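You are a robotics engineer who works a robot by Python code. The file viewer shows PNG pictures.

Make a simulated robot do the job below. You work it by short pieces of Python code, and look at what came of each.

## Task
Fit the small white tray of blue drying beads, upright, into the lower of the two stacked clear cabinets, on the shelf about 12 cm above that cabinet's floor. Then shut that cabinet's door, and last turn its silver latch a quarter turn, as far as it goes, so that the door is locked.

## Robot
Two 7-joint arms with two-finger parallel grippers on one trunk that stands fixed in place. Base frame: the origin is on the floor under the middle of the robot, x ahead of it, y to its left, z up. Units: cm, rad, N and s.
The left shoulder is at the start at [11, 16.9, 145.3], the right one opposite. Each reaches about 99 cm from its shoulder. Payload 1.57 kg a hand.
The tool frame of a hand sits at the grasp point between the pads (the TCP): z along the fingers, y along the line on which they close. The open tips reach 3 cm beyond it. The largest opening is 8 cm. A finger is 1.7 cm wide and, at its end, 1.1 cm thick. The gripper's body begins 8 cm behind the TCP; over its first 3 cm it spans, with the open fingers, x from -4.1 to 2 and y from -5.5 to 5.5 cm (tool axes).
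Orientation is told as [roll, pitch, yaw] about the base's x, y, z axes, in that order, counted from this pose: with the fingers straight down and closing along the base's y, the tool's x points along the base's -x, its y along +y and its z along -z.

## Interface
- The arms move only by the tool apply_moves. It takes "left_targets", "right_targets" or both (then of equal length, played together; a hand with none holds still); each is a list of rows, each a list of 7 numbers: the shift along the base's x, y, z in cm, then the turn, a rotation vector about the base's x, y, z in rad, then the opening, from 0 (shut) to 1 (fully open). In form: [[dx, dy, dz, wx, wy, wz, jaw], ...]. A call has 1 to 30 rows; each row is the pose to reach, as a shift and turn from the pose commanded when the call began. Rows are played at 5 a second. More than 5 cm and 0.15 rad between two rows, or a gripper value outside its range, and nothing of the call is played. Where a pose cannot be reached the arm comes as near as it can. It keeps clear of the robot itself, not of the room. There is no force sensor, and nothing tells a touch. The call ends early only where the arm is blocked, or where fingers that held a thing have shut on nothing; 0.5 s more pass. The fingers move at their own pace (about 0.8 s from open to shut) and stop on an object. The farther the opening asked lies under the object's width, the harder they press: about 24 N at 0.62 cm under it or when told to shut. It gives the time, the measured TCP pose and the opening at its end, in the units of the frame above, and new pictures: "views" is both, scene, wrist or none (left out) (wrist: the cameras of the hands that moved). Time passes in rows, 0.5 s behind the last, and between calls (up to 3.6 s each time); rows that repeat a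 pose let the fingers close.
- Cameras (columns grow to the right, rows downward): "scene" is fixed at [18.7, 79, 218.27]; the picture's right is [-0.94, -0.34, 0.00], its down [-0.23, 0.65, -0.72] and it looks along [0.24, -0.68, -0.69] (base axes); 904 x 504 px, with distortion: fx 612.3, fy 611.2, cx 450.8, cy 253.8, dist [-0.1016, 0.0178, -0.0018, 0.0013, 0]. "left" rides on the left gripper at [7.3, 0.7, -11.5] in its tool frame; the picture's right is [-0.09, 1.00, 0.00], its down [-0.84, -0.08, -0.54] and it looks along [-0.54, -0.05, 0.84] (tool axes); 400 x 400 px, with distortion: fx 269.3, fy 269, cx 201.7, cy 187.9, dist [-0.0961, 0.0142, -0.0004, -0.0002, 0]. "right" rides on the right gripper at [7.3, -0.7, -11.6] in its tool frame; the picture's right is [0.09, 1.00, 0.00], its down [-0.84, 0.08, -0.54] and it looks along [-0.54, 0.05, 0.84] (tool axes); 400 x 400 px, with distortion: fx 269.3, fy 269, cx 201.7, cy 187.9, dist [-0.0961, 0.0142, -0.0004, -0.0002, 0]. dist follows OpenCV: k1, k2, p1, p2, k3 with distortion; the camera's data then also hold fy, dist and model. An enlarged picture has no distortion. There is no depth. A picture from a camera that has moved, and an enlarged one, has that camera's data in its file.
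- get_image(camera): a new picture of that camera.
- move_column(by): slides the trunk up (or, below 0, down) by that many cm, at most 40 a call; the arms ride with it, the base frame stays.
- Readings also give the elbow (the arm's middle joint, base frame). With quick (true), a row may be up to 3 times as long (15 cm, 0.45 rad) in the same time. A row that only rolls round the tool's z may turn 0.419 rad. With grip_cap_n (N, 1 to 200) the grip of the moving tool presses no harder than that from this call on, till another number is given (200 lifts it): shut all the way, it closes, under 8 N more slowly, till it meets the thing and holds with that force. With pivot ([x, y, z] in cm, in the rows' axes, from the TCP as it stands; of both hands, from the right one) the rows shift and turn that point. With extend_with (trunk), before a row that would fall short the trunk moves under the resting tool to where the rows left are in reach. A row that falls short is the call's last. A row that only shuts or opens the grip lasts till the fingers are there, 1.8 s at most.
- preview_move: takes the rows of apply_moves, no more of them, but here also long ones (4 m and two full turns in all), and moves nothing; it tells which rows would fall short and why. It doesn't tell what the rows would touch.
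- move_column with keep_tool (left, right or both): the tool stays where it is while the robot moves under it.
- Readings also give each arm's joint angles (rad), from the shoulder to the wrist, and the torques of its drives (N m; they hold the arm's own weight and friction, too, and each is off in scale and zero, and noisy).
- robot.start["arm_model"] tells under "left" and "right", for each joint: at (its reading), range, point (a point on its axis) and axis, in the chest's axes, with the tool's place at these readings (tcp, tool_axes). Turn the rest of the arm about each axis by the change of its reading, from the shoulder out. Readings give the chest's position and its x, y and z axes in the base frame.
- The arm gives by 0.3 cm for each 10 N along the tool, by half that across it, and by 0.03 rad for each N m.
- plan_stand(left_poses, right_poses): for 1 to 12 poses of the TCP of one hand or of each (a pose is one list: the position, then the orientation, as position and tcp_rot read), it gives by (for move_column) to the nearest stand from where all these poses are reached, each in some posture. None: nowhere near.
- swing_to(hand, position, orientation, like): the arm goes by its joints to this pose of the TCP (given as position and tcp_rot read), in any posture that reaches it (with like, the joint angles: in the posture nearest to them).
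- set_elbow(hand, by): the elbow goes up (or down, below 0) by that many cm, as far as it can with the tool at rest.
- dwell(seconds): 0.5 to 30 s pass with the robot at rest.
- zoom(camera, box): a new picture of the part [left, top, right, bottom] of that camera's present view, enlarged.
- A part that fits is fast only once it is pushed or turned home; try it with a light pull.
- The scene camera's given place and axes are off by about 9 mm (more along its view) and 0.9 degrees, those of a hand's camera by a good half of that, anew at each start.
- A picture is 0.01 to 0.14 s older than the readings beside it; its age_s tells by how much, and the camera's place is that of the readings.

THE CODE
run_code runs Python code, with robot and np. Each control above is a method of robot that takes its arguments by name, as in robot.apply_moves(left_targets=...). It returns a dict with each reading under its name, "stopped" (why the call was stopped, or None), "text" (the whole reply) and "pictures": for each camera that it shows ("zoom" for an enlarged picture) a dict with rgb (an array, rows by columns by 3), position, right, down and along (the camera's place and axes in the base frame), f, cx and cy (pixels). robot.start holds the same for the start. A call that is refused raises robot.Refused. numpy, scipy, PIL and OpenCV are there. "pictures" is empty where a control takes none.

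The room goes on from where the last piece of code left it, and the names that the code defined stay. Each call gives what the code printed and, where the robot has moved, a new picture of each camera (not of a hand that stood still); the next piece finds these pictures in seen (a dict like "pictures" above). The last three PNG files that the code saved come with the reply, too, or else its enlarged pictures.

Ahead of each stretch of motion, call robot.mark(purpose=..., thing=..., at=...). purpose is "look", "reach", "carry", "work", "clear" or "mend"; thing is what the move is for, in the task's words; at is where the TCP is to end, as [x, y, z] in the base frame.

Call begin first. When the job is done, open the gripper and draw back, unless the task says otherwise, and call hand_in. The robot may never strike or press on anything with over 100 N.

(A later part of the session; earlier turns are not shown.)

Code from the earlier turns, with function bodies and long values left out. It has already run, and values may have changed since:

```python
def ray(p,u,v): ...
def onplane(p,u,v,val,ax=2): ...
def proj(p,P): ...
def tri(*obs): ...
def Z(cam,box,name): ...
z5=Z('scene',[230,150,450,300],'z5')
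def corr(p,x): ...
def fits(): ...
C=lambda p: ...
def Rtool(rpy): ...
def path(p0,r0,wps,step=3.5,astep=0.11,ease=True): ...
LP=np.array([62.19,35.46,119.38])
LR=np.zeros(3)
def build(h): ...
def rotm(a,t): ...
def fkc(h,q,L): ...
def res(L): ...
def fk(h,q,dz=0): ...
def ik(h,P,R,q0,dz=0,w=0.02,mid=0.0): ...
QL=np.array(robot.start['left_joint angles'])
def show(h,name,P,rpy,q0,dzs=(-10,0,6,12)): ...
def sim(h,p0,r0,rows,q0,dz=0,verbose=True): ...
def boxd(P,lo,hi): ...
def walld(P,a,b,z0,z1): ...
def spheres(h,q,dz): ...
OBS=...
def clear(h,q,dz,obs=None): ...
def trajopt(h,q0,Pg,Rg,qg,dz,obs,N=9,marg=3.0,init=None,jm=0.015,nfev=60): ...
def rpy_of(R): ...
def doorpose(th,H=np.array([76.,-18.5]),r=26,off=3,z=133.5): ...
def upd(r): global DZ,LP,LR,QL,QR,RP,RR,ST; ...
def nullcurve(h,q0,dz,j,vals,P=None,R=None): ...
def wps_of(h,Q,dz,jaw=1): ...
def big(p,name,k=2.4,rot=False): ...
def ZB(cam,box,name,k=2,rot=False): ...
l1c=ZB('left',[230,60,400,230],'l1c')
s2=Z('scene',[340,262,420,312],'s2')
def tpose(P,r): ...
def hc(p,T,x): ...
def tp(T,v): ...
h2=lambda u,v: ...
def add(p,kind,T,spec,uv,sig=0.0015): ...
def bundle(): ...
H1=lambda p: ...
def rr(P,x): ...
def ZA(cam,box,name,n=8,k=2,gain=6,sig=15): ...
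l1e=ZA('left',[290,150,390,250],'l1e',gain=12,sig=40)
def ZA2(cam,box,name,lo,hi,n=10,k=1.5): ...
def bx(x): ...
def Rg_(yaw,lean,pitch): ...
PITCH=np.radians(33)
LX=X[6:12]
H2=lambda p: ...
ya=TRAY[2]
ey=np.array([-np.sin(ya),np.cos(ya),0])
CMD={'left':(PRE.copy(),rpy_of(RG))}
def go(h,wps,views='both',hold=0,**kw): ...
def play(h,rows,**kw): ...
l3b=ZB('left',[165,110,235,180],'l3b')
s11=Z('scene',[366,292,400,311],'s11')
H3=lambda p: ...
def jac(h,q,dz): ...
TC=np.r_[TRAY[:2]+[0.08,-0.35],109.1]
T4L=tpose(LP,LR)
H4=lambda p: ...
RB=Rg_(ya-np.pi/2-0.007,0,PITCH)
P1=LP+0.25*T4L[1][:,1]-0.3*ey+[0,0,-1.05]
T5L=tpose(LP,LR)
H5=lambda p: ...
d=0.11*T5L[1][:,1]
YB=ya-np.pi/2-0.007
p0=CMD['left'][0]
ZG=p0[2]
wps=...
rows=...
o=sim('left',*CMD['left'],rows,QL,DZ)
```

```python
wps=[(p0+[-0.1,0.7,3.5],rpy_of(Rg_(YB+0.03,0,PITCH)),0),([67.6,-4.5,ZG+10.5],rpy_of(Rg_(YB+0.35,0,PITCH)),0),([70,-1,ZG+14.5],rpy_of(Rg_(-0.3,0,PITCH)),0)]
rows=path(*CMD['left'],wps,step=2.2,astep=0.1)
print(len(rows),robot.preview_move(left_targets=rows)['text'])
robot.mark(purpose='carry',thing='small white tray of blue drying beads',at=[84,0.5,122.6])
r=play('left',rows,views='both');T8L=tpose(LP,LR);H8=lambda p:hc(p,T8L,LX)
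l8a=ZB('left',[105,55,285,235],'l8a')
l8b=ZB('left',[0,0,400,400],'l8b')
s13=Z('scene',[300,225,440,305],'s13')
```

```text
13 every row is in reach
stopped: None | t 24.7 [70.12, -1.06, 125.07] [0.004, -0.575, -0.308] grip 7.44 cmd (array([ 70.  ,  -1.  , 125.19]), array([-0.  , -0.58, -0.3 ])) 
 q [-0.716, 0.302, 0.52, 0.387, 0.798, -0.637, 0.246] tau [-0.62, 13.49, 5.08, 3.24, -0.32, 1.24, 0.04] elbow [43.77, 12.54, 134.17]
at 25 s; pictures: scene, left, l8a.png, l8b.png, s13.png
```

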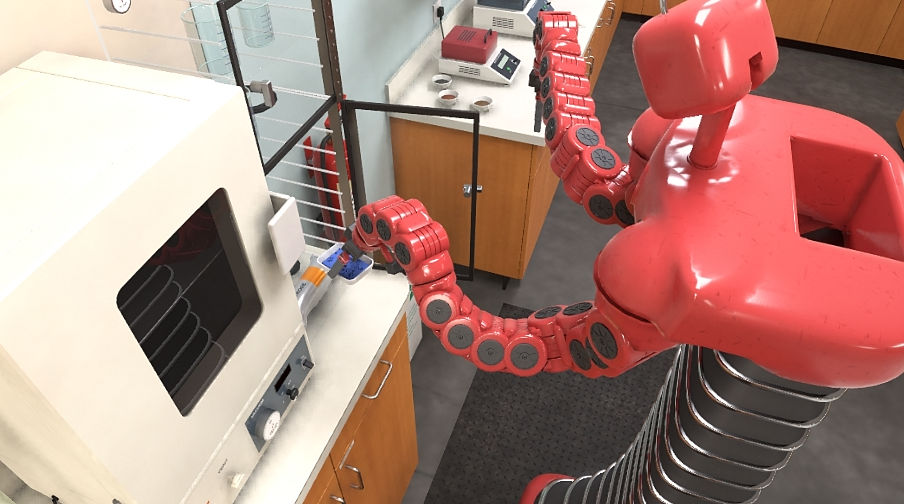

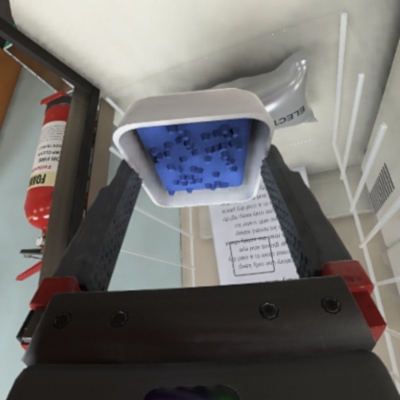

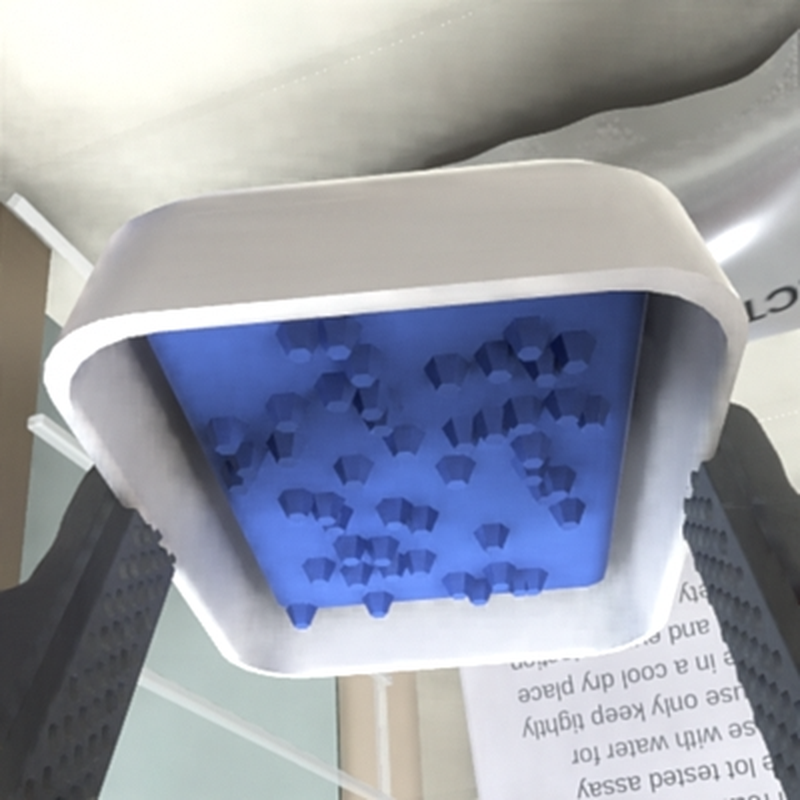

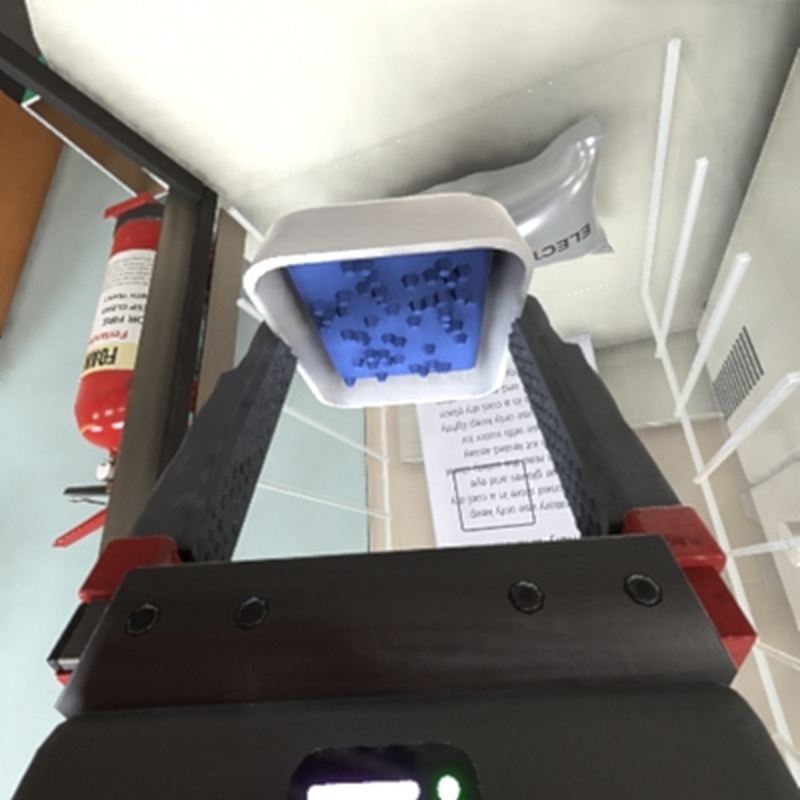

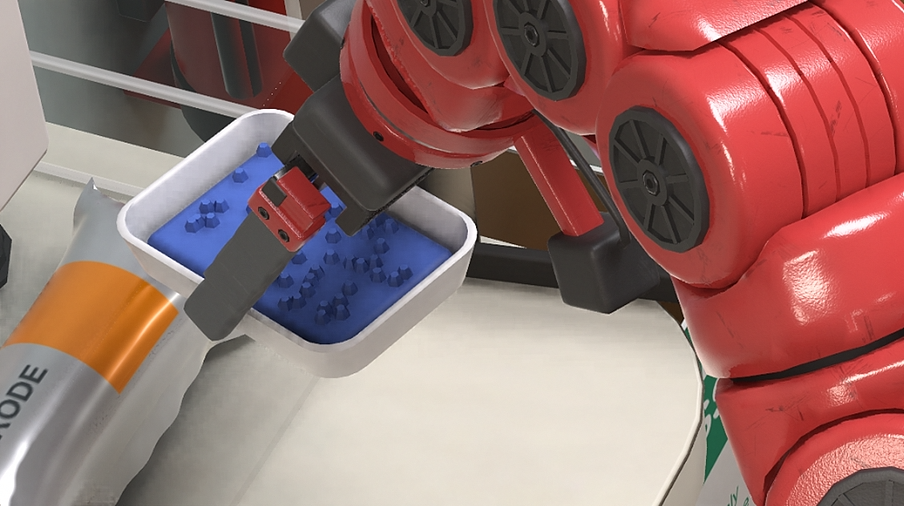

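```python
for sp,uv in [((0,1,1),(702,163)),((0,1,2),(742,259)),((0,1,3),(794,379)),((1,1,1),(659,357)),((1,1,2),(678,414)),((1,1,3),(698,480))]: add(l8b,'l',T8L,('rail',)+sp,h2(*uv),0.006)
add(l8a,'l',T8L,('rail',0,0,1),h2(36,422),0.004)
X,PT=bundle();SX=X[:6];LX=X[6:12]
print('floor strip',tri((H8(l8b),*h2(675,42)),(H1(l1c),*h2(548,97))),tri((H8(l8a),*h2(12,200)),(C(s2),233,36)))
print('tray bottom')
for zb in (106.6,106.9,107.2):
    print(zb,[round(float((onplane(H3(l3b),*h2(*a),zb)-TC)@ey),2) for a in [(412,50),(455,440)]],round(float((onplane(C(s11),380,313,zb)-TC)@ey),2),'rim',round(float((onplane(H3(l3b),*h2(425,445),109.1)-TC)@ey),2),round(float((onplane(C(s11),300,256,109.1)-TC)@ey),2))
RPL=rpy_of(Rg_(-0.1,0,PITCH))
for xx in (84.3,84,83.6):
    wps=[([xx-2.5,0.3,ZG+14.2],RPL,0),([xx-0.2,0.5,ZG+13.3],RPL,0),([xx,0.5,ZG+12.3],RPL,0)]
    rows=path(*CMD['left'],wps,step=1.8,astep=0.1);print(xx,len(rows),robot.preview_move(left_targets=rows)['text'])
o=sim('left',*CMD['left'],rows,QL,DZ)
```

```text
scene [-0.25 -0.58 -0.77] [ 0.72  0.28 -0.02] left [ 0.68  0.2  -1.01] [-0.09 -0.04  0.1 ] right [ 0. -0.  0.] [0. 0. 0.]
cab [ 78.19 -14.91 108.23   5.53  23.26  26.39  -0.  ] -0.2802647936845102 [0.1  0.09 0.1  0.03 0.21 0.12 0.  ]
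[ 0.9 -1.8 -0.4  1.1 -0.2 -0.1  1.5 -0.9 -0.6  0.9  2.1 -0.2  0.4 -0.3  0.  -0.2  0.1 -0.   0.3  0.2  0.1  0.1  0.1 -0.2 -0.1  0.1 -0.1  0.5 -0.1
 -0.3 -0.3  0.2  0.3 -0.4  0.1 -0.5 -0.2 -0.2  1.   0.6 -0.2  0.4 -0.1 -0.5 -0.1 -0.1 -0.1 -0.6 -0.3 -0.5 -0.3 -0.5 -0.2 -0.2 -0.1 -0.1 -0.2  0.3
 -0.2 -0.3 -0.1 -0.1 -0.1 -0.2 -0.  -0.   0.  -0.   0.1  0.4 -0.2  0.3 -0.3  0.7 -0.2  0.7  0.1  0.5  0.1  0.2 -0.2  0.6  0.   0.2 -0.4  1.3  0.6
 -0.  -0.1  0.2  0.1  0.1 -0.2  0.2 -0.1  0.1 -0.5  0.8 -0.4  0.9  0.   0. ]
{'b1': array([ 67.36, -14.24, 108.48]), 'b2': array([ 68.58, -13.45, 108.48]), 'b3': array([ 69.67, -10.54, 108.42]), 'b4': array([ 70.5 ,  -9.47, 108.44]), 'b5': array([ 69.62,  -6.8 , 108.43]), 'dh': array([62.02, 14.94, 98.9 ]), 'pc': array([ 79.32, -11.73, 109.09]), 'vent': array([ 69.22,  47.49, 116.27])}
floor strip (array([ 77.13,  12.03, 106.85]), [0.0, 0.0]) (array([ 77.23, -15.7 , 106.56]), [0.03, 0.03])
tray bottom
106.6 [4.98, 4.93] 4.64 rim 5.56 5.53
106.9 [5.07, 5.03] 4.9 rim 5.56 5.53
107.2 [5.17, 5.13] 5.16 rim 5.56 5.53
84.3 11 every row is in reach
84 11 every row is in reach
83.6 11 every row is in reach
[ 70.87  -0.88 125.19] [-0.75  0.32  0.5   0.37  0.71 -0.64  0.22] 0.0 elb [ 44.01  11.02 135.01] wr [ 54.66   4.43 145.28]
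[ 72.04  -0.72 125.18] [-0.76  0.33  0.48  0.35  0.62 -0.63  0.19] 0.0 elb [ 44.42   9.87 135.2 ] wr [ 55.64   3.96 145.3 ]
[ 73.43  -0.55 125.17] [-0.77  0.35  0.46  0.32  0.51 -0.62  0.16] 0.0 elb [ 44.96   8.55 135.54] wr [ 56.86   3.43 145.34]
[ 74.97  -0.36 125.14] [-0.77  0.37  0.43  0.3   0.4  -0.6   0.13] 0.0 elb [ 45.62   7.22 136.08] wr [ 58.27   2.92 145.39]
[ 76.58  -0.17 125.1 ] [-0.75  0.4   0.38  0.27  0.29 -0.58  0.1 ] 0.0 elb [ 46.42   6.06 136.81] wr [ 59.81   2.5  145.44]
[ 78.21   0.01 125.04] [-0.72  0.42  0.34  0.24  0.19 -0.56  0.08] 0.0 elb [ 47.34   5.22 137.71] wr [ 61.42   2.22 145.51]
[ 79.78   0.17 124.97] [-0.66  0.45  0.29  0.2   0.11 -0.53  0.07] 0.0 elb [ 48.32   4.77 138.74] wr [ 63.03   2.12 145.56]
[ 81.25   0.31 124.88] [-0.59  0.47  0.24  0.17  0.05 -0.51  0.06] 0.0 elb [ 49.32   4.7  139.86] wr [ 64.56   2.17 145.61]
[ 82.75   0.45 124.48] [-0.51  0.49  0.17  0.13 -0.01 -0.47  0.07] 0.01 elb [ 50.4    4.97 141.06] wr [ 66.14   2.3  145.38]
[ 83.45   0.5  123.87] [-0.45  0.51  0.14  0.1  -0.03 -0.45  0.08] 0.0 elb [ 50.94   5.24 141.54] wr [ 66.92   2.37 144.89]
[ 83.6    0.5  122.99] [-0.44  0.51  0.13  0.09 -0.04 -0.44  0.09] 0.0 elb [ 51.03   5.33 141.13] wr [ 67.1    2.37 144.06]
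at 25 s; pictures: scene
```

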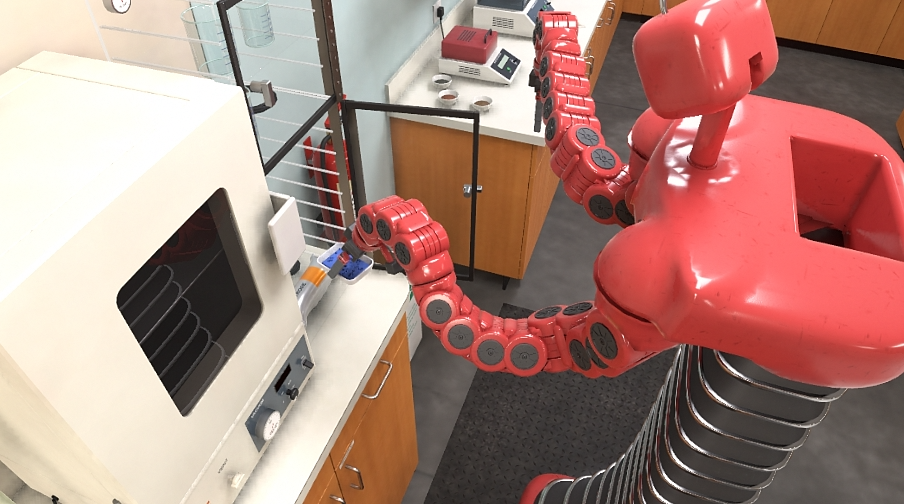

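```python
xx=84.2
wps=[([xx-2.5,0.3,ZG+14.3],RPL,0),([xx-0.2,0.5,ZG+13.4],RPL,0),([xx,0.5,ZG+12.5],RPL,0)]
r=go('left',wps,step=1.8,astep=0.1,views='wrist');tau0=np.array(r['left_joint torques'])
def force(h,r,tau0):
    J=jac(h,np.array(r[h+'_joint angles']),DZ);return np.linalg.lstsq(J[:3].T,np.array(r[h+'_joint torques'])-tau0,rcond=0.05)[0]
for k in range(3):
    r=play('left',[[0,0,-0.3,0,0,0,0]],views='wrist');F=force('left',r,tau0);print('F',F)
    if F[2]<-2: break
T9L=tpose(LP,LR)
l9a=ZB('left',[105,55,285,235],'l9a')
s14=Z('scene',[260,215,400,295],'s14')
```

```text
stopped: None | t 28.4 [84.18, 0.42, 123.13] [-0.003, -0.577, -0.105] grip 7.44 cmd (array([ 84.2 ,   0.5 , 123.19]), array([ 0.  , -0.58, -0.1 ])) 
 q [-0.571, 0.562, 0.222, 0.003, -0.059, -0.37, 0.021] tau [-0.23, 17.01, -0.38, 5.1, -0.03, 0.89, 0.08] elbow [51.1, 4.53, 144.47]
stopped: None | t 29.1 [84.17, 0.57, 123.12] [-0.005, -0.577, -0.105] grip 7.44 cmd (array([ 84.2 ,   0.5 , 122.89]), array([ 0.  , -0.58, -0.1 ])) 
 q [-0.56, 0.559, 0.215, 0.016, -0.052, -0.382, 0.023] tau [0.39, 4.4, 0.57, -4.11, -0.06, -2.33, 0.07] elbow [50.94, 4.7, 143.79]
F [ 0.63  0.61 -6.16]
at 29 s; pictures: scene, left, l9a.png, s14.png
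```

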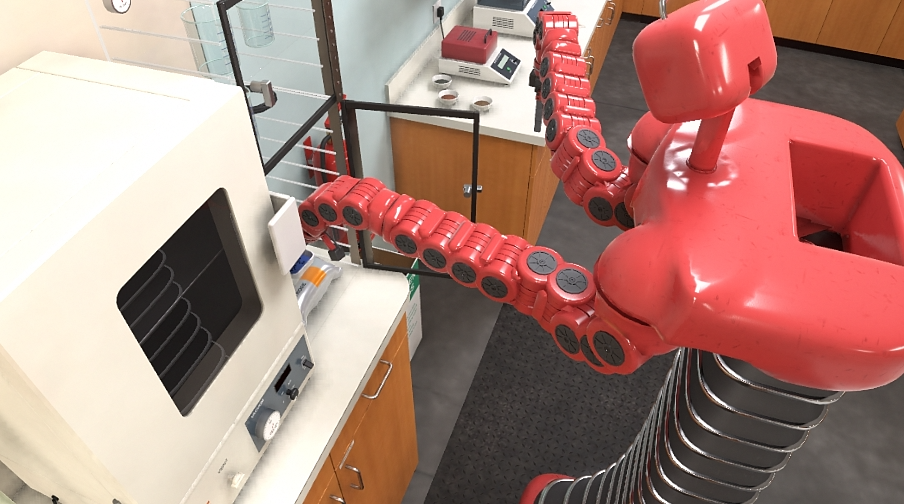

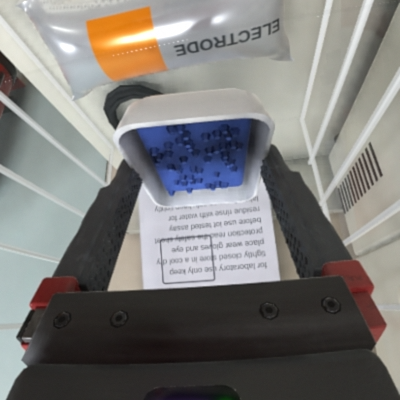

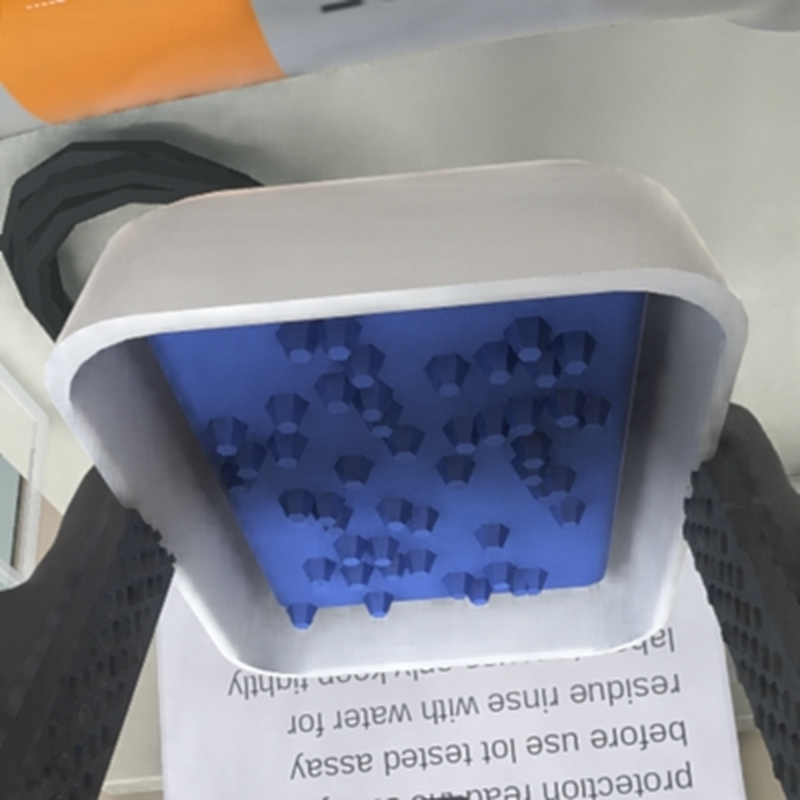

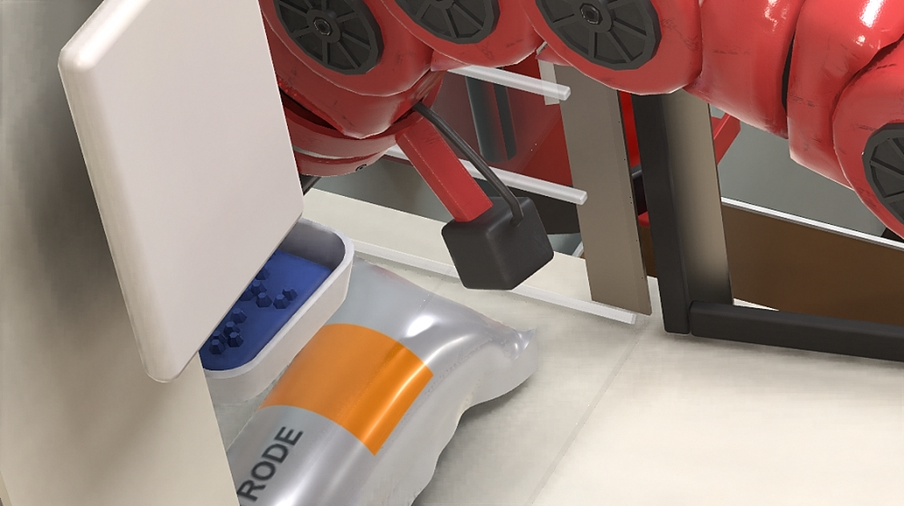

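```python
OBS.pop('tray',None);OBS['bench']=lambda P:boxd(P,[61,-20,0],[130,120,106.7])
p0,r0=CMD['left'];back=np.array([-np.cos(0.1),np.sin(0.1),0])
Pa=p0+13*back+[0,0,3.5];Ra=Rg_(-0.1,0,PITCH)
qa,e=ik('left',Pa,Ra,np.array([-0.716, 0.302, 0.52, 0.387, 0.798, -0.637, 0.246]),DZ,w=0.1);print(qa,e)
for Pg,rg in [([61,29,115.],[-0.05,-0.25,-0.05]),([61,30,118.],[0,-0.5,-0.1]),([60,30,122.],[0,-0.6,-0.1]),([60,28,120.],[0,-0.6,-0.6])]:
    Pg=np.array(Pg);Rg=Rtool(rg)
    qg,e=ik('left',Pg,Rg,np.array([-0.3,0.22,0.59,0.4,1.15,-0.63,0.2]),DZ,mid=0.1)
    Q,c=trajopt('left',qa,Pg,Rg,qg,DZ,OBS,N=7,nfev=150,marg=4,jm=0.03);print(Pg,e,c)
    for q in Q:
        a,R=fk('left',q,DZ);print(q,a[-1],rpy_of(R),min(clear('left',q,DZ).values()),a[9],a[12])
```

```text
[-0.78  0.33  0.53  0.36  0.62 -0.66  0.32] 0.00027570440815633424
[ 61.  29. 115.] 0.002185978091308988 317.65283185746927
[-0.78  0.33  0.53  0.36  0.62 -0.66  0.32] [ 71.26   1.8  126.39] [-0.   -0.58 -0.1 ] 1.0 [ 43.98  10.67 135.74] [ 54.46   4.6  146.42]
[-0.7   0.29  0.57  0.37  0.86 -0.65  0.46] [ 69.01   5.   120.68] [-0.1  -0.45  0.03] 3.9 [ 43.3   15.33 133.41] [ 54.92   8.81 142.58]
[-0.63  0.28  0.53  0.38  0.86 -0.65  0.55] [ 68.59   5.58 118.73] [-0.14 -0.41  0.11] 4.0 [ 43.32  16.23 132.  ] [ 55.07   9.63 140.95]
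[-0.55  0.25  0.55  0.4   1.03 -0.65  0.65] [ 65.88   7.53 116.05] [-0.18 -0.33  0.17] 3.9 [ 42.1   19.51 130.85] [ 54.    12.27 139.06]
[-0.44  0.24  0.58  0.39  1.18 -0.65  0.57] [ 64.25  12.88 114.4 ] [-0.2  -0.25  0.16] 3.5 [ 41.    24.13 130.58] [ 54.1   18.31 138.07]
[-0.27  0.24  0.58  0.39  1.28 -0.65  0.34] [ 63.43  19.32 114.85] [-0.22 -0.27  0.07] 3.9 [ 39.37  29.22 130.71] [ 53.15  25.46 138.29]
[-0.22  0.24  0.59  0.38  1.23 -0.65  0.22] [ 63.49  23.98 114.37] [-0.15 -0.29  0.04] 3.8 [ 38.63  30.79 130.68] [ 52.81  28.27 138.04]
[-0.09  0.22  0.6   0.41  1.27 -0.65  0.12] [ 61.24  28.98 114.08] [-0.06 -0.3  -0.05] 3.9 [ 36.09  33.82 130.56] [ 50.3   31.45 137.89]
[ 61.  30. 118.] 0.0005687452691695674 220.40838238953253
[-0.78  0.33  0.53  0.36  0.62 -0.66  0.32] [ 71.26   1.8  126.39] [-0.   -0.58 -0.1 ] 1.0 [ 43.98  10.67 135.74] [ 54.46   4.6  146.42]
[-0.63  0.28  0.53  0.38  0.84 -0.65  0.5 ] [ 69.03   5.3  120.2 ] [-0.11 -0.46  0.05] 3.9 [ 43.29  15.96 132.55] [ 54.61   9.14 141.88]
[-0.54  0.26  0.5   0.41  0.86 -0.65  0.66] [ 68.14   6.41 117.97] [-0.18 -0.42  0.19] 3.8 [ 42.88  17.66 130.76] [ 54.19  10.58 139.9 ]
[-0.39  0.23  0.55  0.42  1.1  -0.65  0.68] [ 64.51  12.98 114.27] [-0.18 -0.3   0.23] 3.5 [ 40.66  23.99 129.74] [ 53.09  17.26 137.59]
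[-0.22  0.23  0.51  0.43  1.14 -0.65  0.49] [ 64.17  17.34 114.03] [-0.19 -0.32  0.13] 3.4 [ 39.58  27.69 128.92] [ 52.49  22.36 137.08]
[-0.13  0.23  0.5   0.42  1.18 -0.65  0.28] [ 63.77  21.19 113.85] [-0.18 -0.34  0.01] 3.2 [ 38.62  30.44 128.75] [ 52.14  26.69 136.82]
[ 0.03  0.22  0.5   0.46  1.21 -0.64  0.23] [ 62.66  25.63 115.75] [-0.1  -0.42 -0.04] 4.0 [ 36.19  33.57 129.17] [ 49.15  29.61 138.01]
[ 0.19  0.22  0.51  0.5   1.27 -0.63  0.19] [ 61.04  29.96 117.98] [-0.  -0.5 -0.1] 5.4 [ 33.13  36.53 130.12] [ 45.73  32.16 139.34]
[ 60.  30. 122.] 0.0005691889015206472 121.30437265129842
[-0.78  0.33  0.53  0.36  0.62 -0.66  0.32] [ 71.26   1.8  126.39] [-0.   -0.58 -0.1 ] 1.0 [ 43.98  10.67 135.74] [ 54.46   4.6  146.42]
[-0.63  0.28  0.58  0.42  0.96 -0.65  0.47] [ 68.28   4.24 124.29] [-0.05 -0.56 -0.1 ] 3.9 [ 42.5   16.83 134.51] [ 52.18   8.73 144.62]
[-0.46  0.26  0.59  0.46  1.16 -0.65  0.55] [ 65.61   7.02 123.18] [-0.08 -0.53 -0.1 ] 4.0 [ 41.18  21.49 134.22] [ 50.38  12.42 143.95]
[-0.29  0.25  0.6   0.5   1.34 -0.65  0.61] [ 62.62  10.2  122.23] [-0.09 -0.5  -0.1 ] 3.9 [ 39.38  25.83 134.21] [ 48.31  16.08 143.52]
[-0.14  0.25  0.6   0.52  1.39 -0.64  0.54] [ 62.26  15.18 122.09] [-0.07 -0.51 -0.1 ] 4.0 [ 37.66  29.53 134.07] [ 47.41  20.39 143.22]
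[-0.    0.24  0.6   0.52  1.43 -0.62  0.46] [ 61.74  20.14 122.01] [-0.05 -0.54 -0.11] 4.5 [ 35.54  32.89 133.85] [ 46.2   24.6  142.87]
[ 0.14  0.24  0.6   0.53  1.46 -0.61  0.38] [ 61.    25.07 121.98] [-0.03 -0.57 -0.1 ] 5.2 [ 33.1   35.86 133.56] [ 44.66  28.67 142.46]
[ 0.26  0.23  0.59  0.53  1.48 -0.59  0.28] [ 60.02  29.95 122.  ] [-0.  -0.6 -0.1] 6.2 [ 30.41  38.41 133.16] [ 42.82  32.57 141.98]
[ 60.  28. 120.] 0.0004660188965806963 128.4528758179211
[-0.78  0.33  0.53  0.36  0.62 -0.66  0.32] [ 71.26   1.8  126.39] [-0.   -0.58 -0.1 ] 1.0 [ 43.98  10.67 135.74] [ 54.46   4.6  146.42]
[-0.65  0.29  0.59  0.41  1.   -0.65  0.39] [ 68.03   3.83 124.13] [-0.04 -0.54 -0.17] 3.9 [ 42.63  16.85 134.77] [ 52.63   9.06 144.81]
[-0.49  0.27  0.6   0.43  1.21 -0.65  0.36] [ 65.64   6.34 123.03] [-0.07 -0.5  -0.26] 4.2 [ 41.7   21.33 134.44] [ 51.63  13.15 144.24]
[-0.34  0.26  0.6   0.46  1.39 -0.65  0.31] [ 62.82   8.89 122.04] [-0.1  -0.46 -0.34] 3.9 [ 40.3   25.43 134.17] [ 50.31  17.04 143.71]
[-0.17  0.25  0.6   0.47  1.51 -0.65  0.19] [ 61.24  13.75 121.34] [-0.09 -0.45 -0.4 ] 4.0 [ 38.33  29.86 133.8 ] [ 49.15  22.25 143.13]
[-0.03  0.25  0.59  0.47  1.56 -0.63  0.02] [ 60.91  18.55 120.86] [-0.08 -0.49 -0.46] 4.0 [ 36.28  33.39 133.03] [ 48.15  27.26 142.24]
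[ 0.09  0.24  0.58  0.46  1.59 -0.61 -0.17] [ 60.58  23.28 120.43] [-0.05 -0.54 -0.53] 4.0 [ 34.03  36.42 132.1 ] [ 46.81  32.1  141.18]
[ 0.21  0.23  0.56  0.45  1.61 -0.6  -0.36] [ 60.    27.94 120.01] [-0.  -0.6 -0.6] 4.3 [ 31.62  39.   131.05] [ 45.06  36.77 139.98]
at 29 s; pictures: none, as the robot has not moved
```

```python
robot.mark(purpose='clear',thing='small white tray of blue drying beads',at=[60,30,122])
b=back
rows=[[0,0,0.15,0,0,0,0],[0,0,0.15,0,0,0,1],[0,0,0.15,0,0,0,1],[0,0,0.8,0,0,0,1],[*(b*0.2)[:2],1.8,0,0,0,1],[*(b*0.9)[:2],2.8,0,0,0,1],[*(b*2.2)[:2],3.3,0,0,0,1]]
r=play('left',rows,views='wrist');T10L=tpose(LP,LR)
wps=[(Pa+[3,-0.3,0],rpy_of(Ra),1),([68.3,4.2,125],[-0.04,-0.6,-0.1],1),([63,10.5,122.5],[-0.08,-0.56,-0.1],1),([61.5,20,122],[-0.05,-0.56,-0.1],1),([60,30,122],[0,-0.6,-0.1],1)]
rows=path(*CMD['left'],wps,step=3.5);o=sim('left',*CMD['left'],rows,QL,DZ);print([min(clear('left',q,DZ).values()) for q,_,_ in o])
print(robot.preview_move(left_targets=rows)['text'])
```

```text
stopped: None | t 31.9 [81.96, 0.63, 125.84] [0.0, -0.575, -0.107] grip 8.0 cmd (array([ 82.01,   0.72, 126.19]), array([ 0.  , -0.58, -0.1 ])) 
 q [-0.602, 0.487, 0.248, 0.155, 0.044, -0.506, 0.03] tau [0.35, 14.53, 1.08, 5.12, -0.07, 0.32, -0.01] elbow [49.64, 5.04, 140.54]
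[ 80.37   0.76 126.29] [-0.67  0.47  0.29  0.18  0.07 -0.53  0.04] 0.0 elb [ 48.72   4.62 140.26] wr [ 63.61   2.55 146.91]
[ 78.33   0.92 126.36] [-0.76  0.44  0.37  0.22  0.17 -0.56  0.05] 0.0 elb [ 47.33   5.03 138.93] wr [ 61.49   2.77 146.81]
[ 75.97   1.22 126.39] [-0.84  0.41  0.46  0.26  0.32 -0.59  0.1 ] 0.0 elb [ 45.84   6.24 137.68] wr [ 59.1    3.24 146.68]
[ 73.4    1.69 126.34] [-0.87  0.36  0.53  0.31  0.51 -0.62  0.2 ] 0.01 elb [ 44.43   8.52 136.6 ] wr [ 56.52   4.09 146.49]
[ 70.63   2.79 125.76] [-0.78  0.31  0.59  0.37  0.78 -0.64  0.36] 0.01 elb [ 43.13  13.02 135.43] wr [ 53.71   6.24 145.66]
[ 68.06   4.37 124.92] [-0.63  0.27  0.61  0.43  1.01 -0.64  0.51] 0.0 elb [ 41.91  17.56 134.77] wr [ 51.26   8.83 144.72]
[ 65.62   6.48 123.84] [-0.47  0.26  0.62  0.48  1.17 -0.64  0.6 ] 0.0 elb [ 40.66  21.49 134.43] wr [ 49.36  11.65 143.92]
[ 63.6    9.1  122.78] [-0.32  0.25  0.61  0.51  1.29 -0.63  0.63] 0.0 elb [ 39.31  25.01 134.09] wr [ 47.92  14.73 143.22]
[ 62.63  11.97 122.36] [-0.2   0.24  0.6   0.53  1.36 -0.63  0.62] 0.0 elb [ 38.11  27.73 133.88] wr [ 47.01  17.57 142.87]
[ 62.11  15.19 122.14] [-0.09  0.24  0.59  0.54  1.39 -0.62  0.58] 0.0 elb [ 36.92  30.12 133.7 ] wr [ 46.37  20.43 142.66]
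[ 61.72  18.44 122.02] [-0.01  0.24  0.59  0.54  1.42 -0.62  0.52] 0.0 elb [ 35.74  32.2  133.54] wr [ 45.81  23.19 142.55]
[ 61.29  21.4  122.  ] [ 0.07  0.24  0.58  0.54  1.43 -0.62  0.47] 0.0 elb [ 34.6   33.98 133.42] wr [ 45.21  25.68 142.5 ]
[ 60.88  24.07 122.  ] [ 0.14  0.24  0.57  0.54  1.44 -0.62  0.41] 0.0 elb [ 33.46  35.5  133.23] wr [ 44.53  27.9  142.39]
[ 60.52  26.44 122.  ] [ 0.2   0.24  0.57  0.54  1.45 -0.61  0.36] 0.0 elb [ 32.38  36.74 132.99] wr [ 43.85  29.82 142.22]
[ 60.23  28.44 122.  ] [ 0.25  0.23  0.56  0.54  1.44 -0.61  0.32] 0.0 elb [ 31.47  37.72 132.75] wr [ 43.25  31.42 142.04]
[ 60.  30. 122.] [ 0.29  0.23  0.55  0.54  1.44 -0.6   0.28] 0.0 elb [ 30.77  38.42 132.52] wr [ 42.77  32.65 141.88]
[-7.8, -6.0, -3.7, -1.1, 1.6, 4.1, 4.5, 3.4, 3.5, 4.1, 4.5, 4.9, 5.4, 5.7, 6.0, 6.2]
every row is in reach
at 32 s; pictures: scene, left
```

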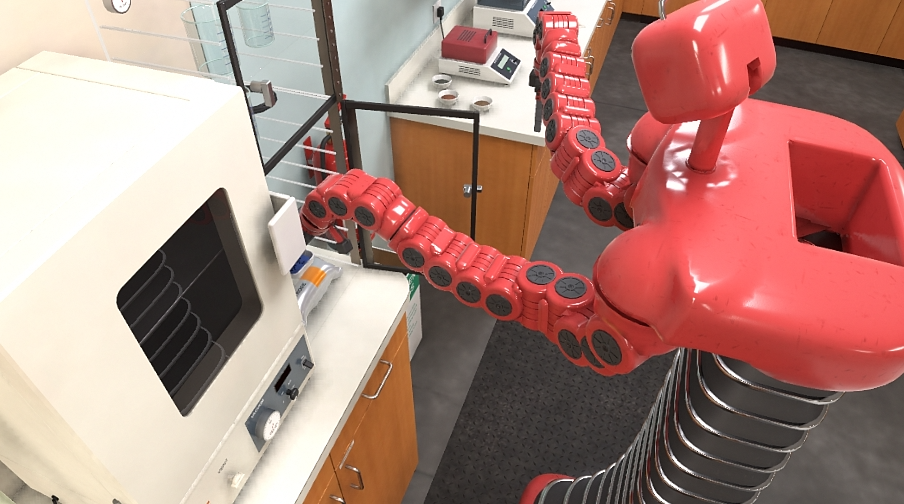

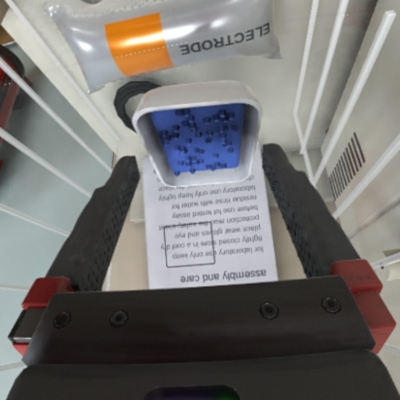

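```python
Pg=np.array([61,28,128.]);Rg=Rtool([0,-1.1,-0.75])
qg,e=ik('left',Pg,Rg,np.array([0.3,0.22,0.5,0.55,1.5,-0.5,0.]),DZ,mid=0.1)
Q,c=trajopt('left',qa,Pg,Rg,qg,DZ,OBS,N=7,nfev=150,marg=4,jm=0.03);print(Pg,e,c)
for q in Q:
    a,R=fk('left',q,DZ);print(q,a[-1],rpy_of(R),min(clear('left',q,DZ).values()),a[9],a[12])
wps=[(Pa+[3,-0.3,0],rpy_of(Ra),1)]+wps_of('left',Q,DZ)
rows=path(*CMD['left'],wps,step=3.5);o=sim('left',*CMD['left'],rows,QL,DZ,verbose=False);print([min(clear('left',q,DZ).values()) for q,_,_ in o])
print(robot.preview_move(left_targets=rows)['text'])
```

```text
[ 61.  28. 128.] 0.00022187549175313435 224.95994054922846
[-0.78  0.33  0.53  0.36  0.62 -0.66  0.32] [ 71.26   1.8  126.32] [-0.   -0.58 -0.1 ] 1.0 [ 43.98  10.67 135.67] [ 54.46   4.6  146.35]
[-0.55  0.29  0.56  0.43  1.05 -0.65  0.39] [ 67.79   3.86 125.4 ] [-0.08 -0.57 -0.2 ] 3.9 [ 42.75  18.4  134.86] [ 52.11  10.55 145.46]
[-0.33  0.28  0.54  0.46  1.29 -0.64  0.33] [ 65.39   6.48 125.59] [-0.14 -0.59 -0.31] 4.0 [ 41.57  24.09 134.4 ] [ 50.62  16.08 145.18]
[-0.1   0.27  0.51  0.49  1.5  -0.62  0.25] [ 62.45   9.24 125.83] [-0.19 -0.63 -0.41] 4.0 [ 39.46  29.32 133.69] [ 48.54  21.48 144.63]
[ 0.12  0.26  0.48  0.51  1.66 -0.6   0.09] [ 60.38  14.17 126.21] [-0.21 -0.7  -0.48] 3.9 [ 36.26  34.58 132.68] [ 46.18  27.96 143.76]
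[ 0.29  0.25  0.45  0.5   1.72 -0.58 -0.13] [ 59.95  18.95 126.79] [-0.19 -0.82 -0.54] 4.0 [ 33.32  38.17 131.07] [ 44.34  33.75 142.29]
[ 0.43  0.24  0.42  0.48  1.78 -0.56 -0.36] [ 59.64  23.58 127.38] [-0.13 -0.95 -0.62] 4.0 [ 30.52  40.78 129.17] [ 42.35  39.02 140.36]
[ 0.52  0.23  0.38  0.45  1.8  -0.54 -0.61] [ 60.36  27.94 128.  ] [-0.   -1.1  -0.75] 3.0 [ 28.86  42.24 127.07] [ 41.15  43.48 137.9 ]
[-7.8, -6.0, -3.6, -0.9, 1.9, 4.2, 4.3, 3.9, 3.7, 3.9, 4.0, 4.0, 4.0, 3.8, 3.4, 3.0]
every row is in reach
at 32 s; pictures: scene
```

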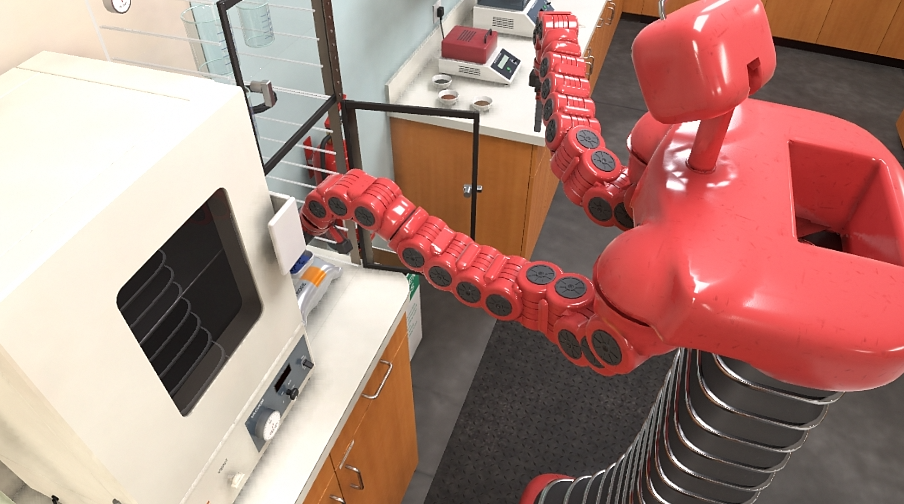

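```python
wps[-1]=(np.array([59.3,28.5,128]),np.array([-0.03,-1.1,-0.72]),1)
rows=path(*CMD['left'],wps,step=3.5);t_=robot.preview_move(left_targets=rows)['text'];print(t_);assert t_.startswith('every')
robot.mark(purpose='clear',thing='small white tray of blue drying beads',at=[59.3,28.5,128])
r=play('left',rows,views='both');T11L=tpose(LP,LR);H11=lambda p:hc(p,T11L,LX)
l11=ZB('left',[0,0,400,400],'l11')
s15=Z('scene',[450,178,494,203],'s15')
s16=Z('scene',[236,76,296,110],'s16')
```

```text
every row is in reach
stopped: None | t 36.5 [59.36, 28.33, 127.89] [-0.029, -1.099, -0.727] grip 8.0 cmd (array([ 59.3,  28.5, 128. ]), array([-0.03, -1.1 , -0.72])) 
 q [0.564, 0.225, 0.374, 0.456, 1.82, -0.541, -0.609] tau [-0.42, 10.97, 1.98, 1.21, 0.95, 0.61, 0.09] elbow [27.52, 42.42, 126.29]
at 37 s; pictures: scene, left, l11.png, s15.png, s16.png
```

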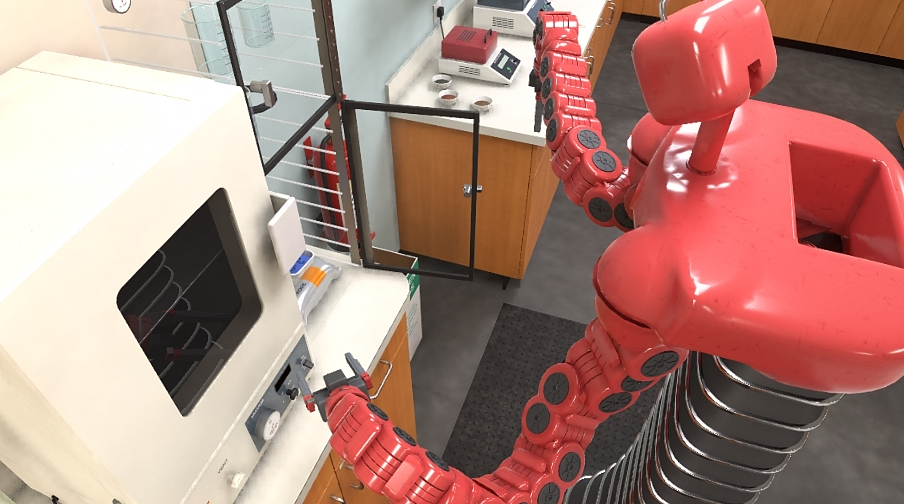

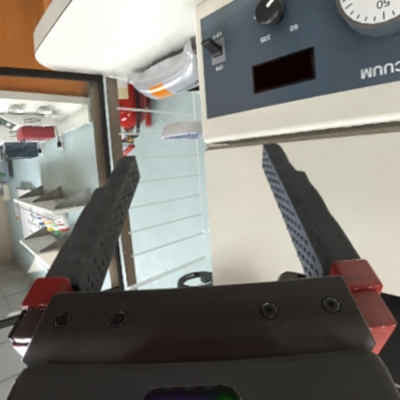

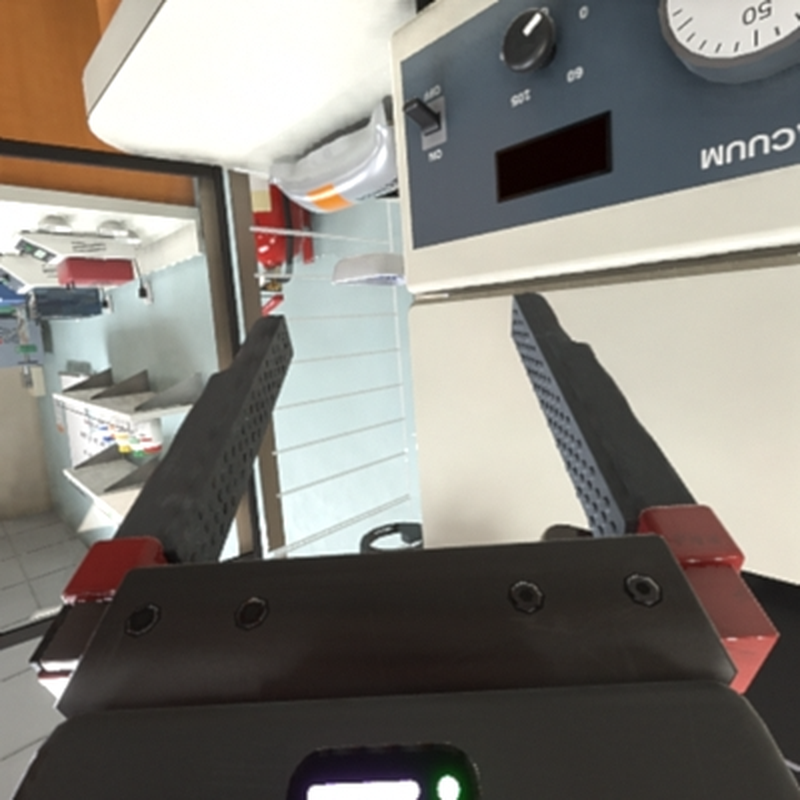

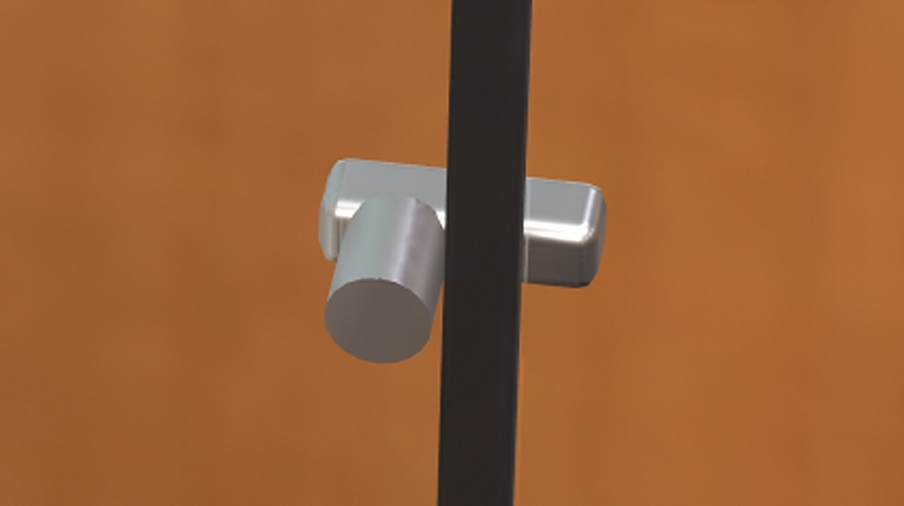

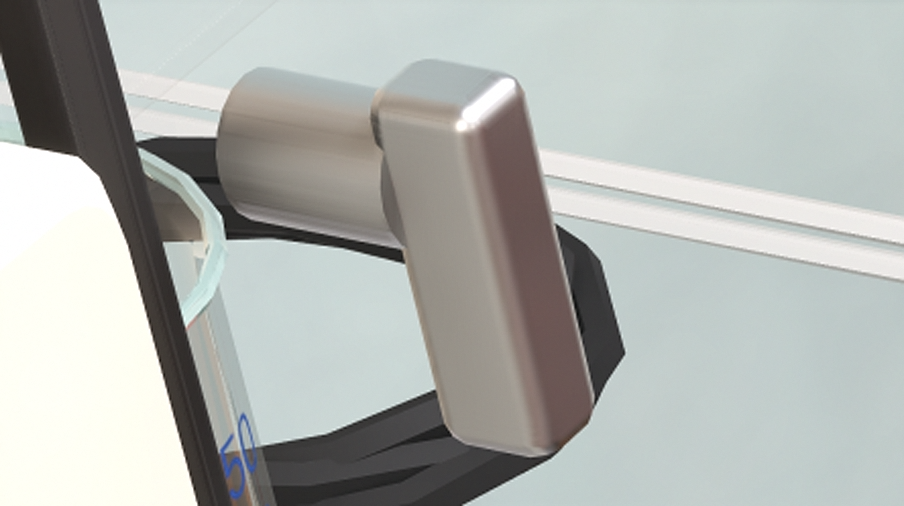

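```python
s17=Z('scene',[345,245,485,290],'s17')
s18=Z('scene',[320,80,490,130],'s18')
l11a=ZB('left',[80,55,140,115],'l11a')
```

```text
at 37 s; pictures: s17.png, s18.png, l11a.png
```

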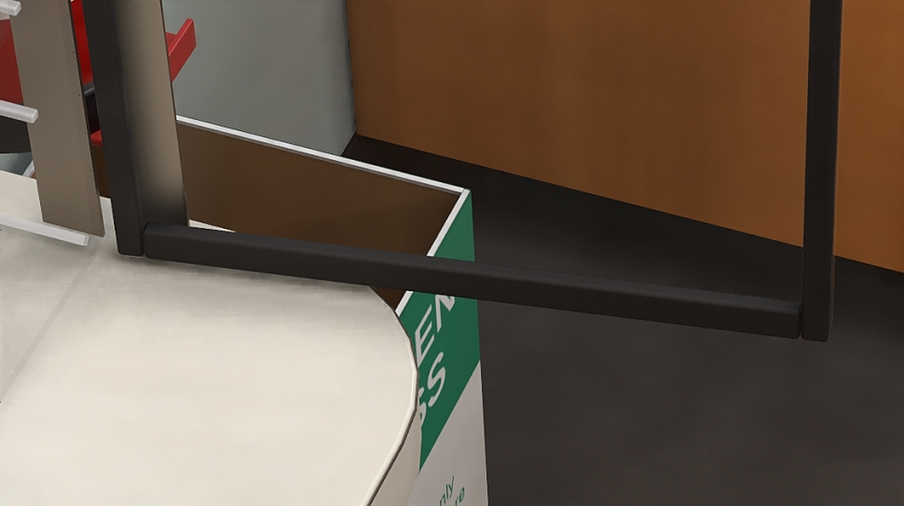

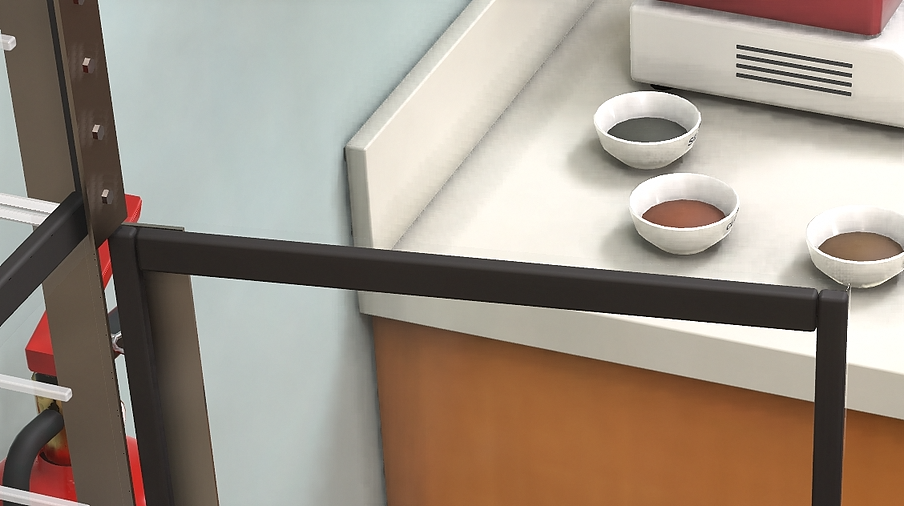

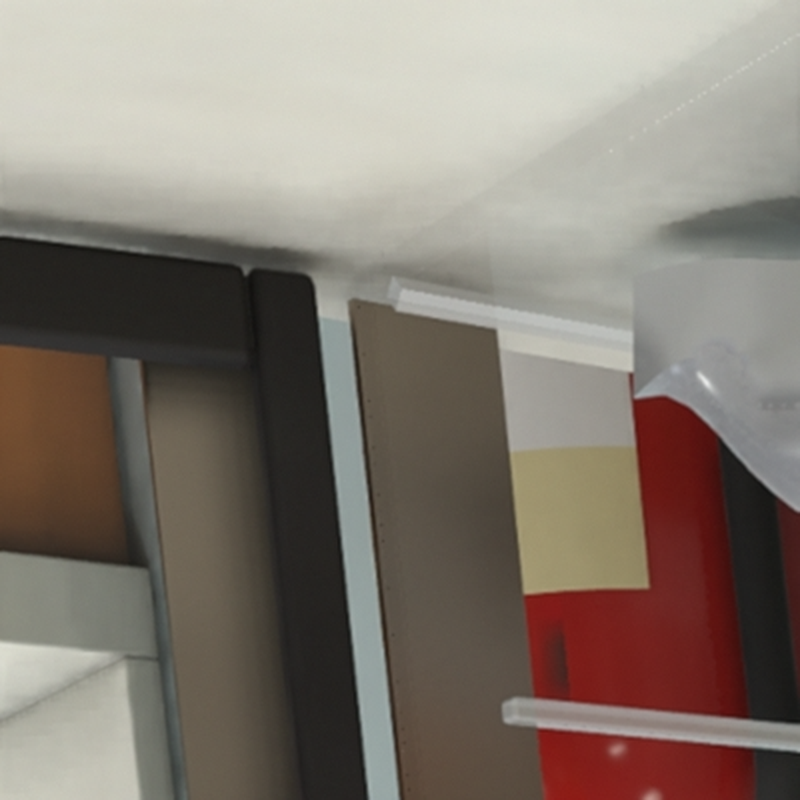

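```python
print('rail1 check',2*proj(H11(l11a),[[78.19,-14.91,113.76]]))
print('gasket notch',tri((C(s17),143,256),(H11(l11a),*h2(247,268))),tri((C(s17),143,256),(H8(l8b),*h2(205,188))))
for zb in (106.7,107.0):
    a=onplane(C(s17),119,254,zb);b=onplane(C(s17),828,341,zb);d=(b-a)/np.linalg.norm(b-a)
    print(a,b,np.linalg.norm(b-a),np.degrees(np.arctan2(-d[0],d[1])))
    n=np.array([-d[1],d[0],0])  # outward
    def ond(p,u,v,off=0):
        o,dd=ray(p,u,v);return o+dd*((a+n*off-o)@n)/(dd@n)
    print(' top',ond(C(s18),110,239),ond(C(s18),846,300),'leaf',ond(C(s18),183,228,1.6))
    for off in (0.8,1.4): print(' latch base',off,ond(C(s15),379,320,off))
    for off in (3.2,3.8,4.4): print(' bar ends',off,ond(C(s15),328,212,off),ond(C(s15),600,237,off))
print('hinge leaf',onplane(C(s17),104,236,107.2),tri((C(s17),104,236),(H11(l11a),*h2(352,299))))
for x in (74.6,75.2,76): print('upper',x,'latch base',onplane(C(s16),250,142,x,0),'gasket',onplane(C(s18),78,192,x,0),'leaf',onplane(C(s18),127,215,x,0),'free',onplane(C(z5),205,85,x,0))
print('left wall front',[onplane(H1(l1e),*h2(*a_),76,0) for a_ in [(620,300),(660,300)]])
```

```text
rail1 check [[541.59 705.85]]
gasket notch (array([ 74.2 , -15.26, 107.1 ]), [0.27, 0.27]) (array([ 74.49, -15.27, 107.15]), [0.09, 0.09])
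[ 75.6  -15.32 106.7 ] [ 47.99 -20.3  106.7 ] 28.053755609354987 100.24168637890835
 top [ 75.56 -15.32 154.11] [ 48.08 -20.29 154.33] leaf [ 73.53 -17.32 153.88]
 latch base 0.8 [ 50.26 -20.71 133.1 ]
 latch base 1.4 [ 50.44 -21.29 132.61]
 bar ends 3.2 [ 51.79 -22.87 133.1 ] [ 47.76 -23.6  133.17]
 bar ends 3.8 [ 51.98 -23.45 132.62] [ 47.93 -24.18 132.69]
 bar ends 4.4 [ 52.17 -24.02 132.14] [ 48.09 -24.76 132.21]
[ 75.45 -15.06 107.  ] [ 47.91 -20.04 107.  ] 27.97779734496296 100.24168637890834
 top [ 75.4  -15.07 154.28] [ 48.   -20.02 154.5 ] leaf [ 73.38 -17.06 154.05]
 latch base 0.8 [ 50.17 -20.44 133.33]
 latch base 1.4 [ 50.36 -21.02 132.84]
 bar ends 3.2 [ 51.71 -22.6  133.32] [ 47.68 -23.33 133.39]
 bar ends 3.8 [ 51.9  -23.18 132.84] [ 47.85 -23.91 132.91]
 bar ends 4.4 [ 52.09 -23.76 132.36] [ 48.02 -24.49 132.43]
hinge leaf [ 76.32 -15.59 107.2 ] (array([ 76.14, -15.72, 107.12]), [0.23, 0.23])
upper 74.6 latch base [ 74.6   10.9  171.95] gasket [ 74.6  -12.04 158.03] leaf [ 74.6  -15.19 155.38] free [ 74.6   12.82 156.4 ]
upper 75.2 latch base [ 75.2   10.18 171.46] gasket [ 75.2  -13.   157.39] leaf [ 75.2  -16.19 154.72] free [ 75.2   12.12 155.75]
upper 76 latch base [ 76.     9.22 170.81] gasket [ 76.   -14.29 156.55] leaf [ 76.   -17.52 153.84] free [ 76.    11.18 154.88]
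left wall front [array([ 76.  ,  11.55, 118.16]), array([ 76.  ,  11.96, 118.21])]
at 37 s; pictures: none, as the robot has not moved
```

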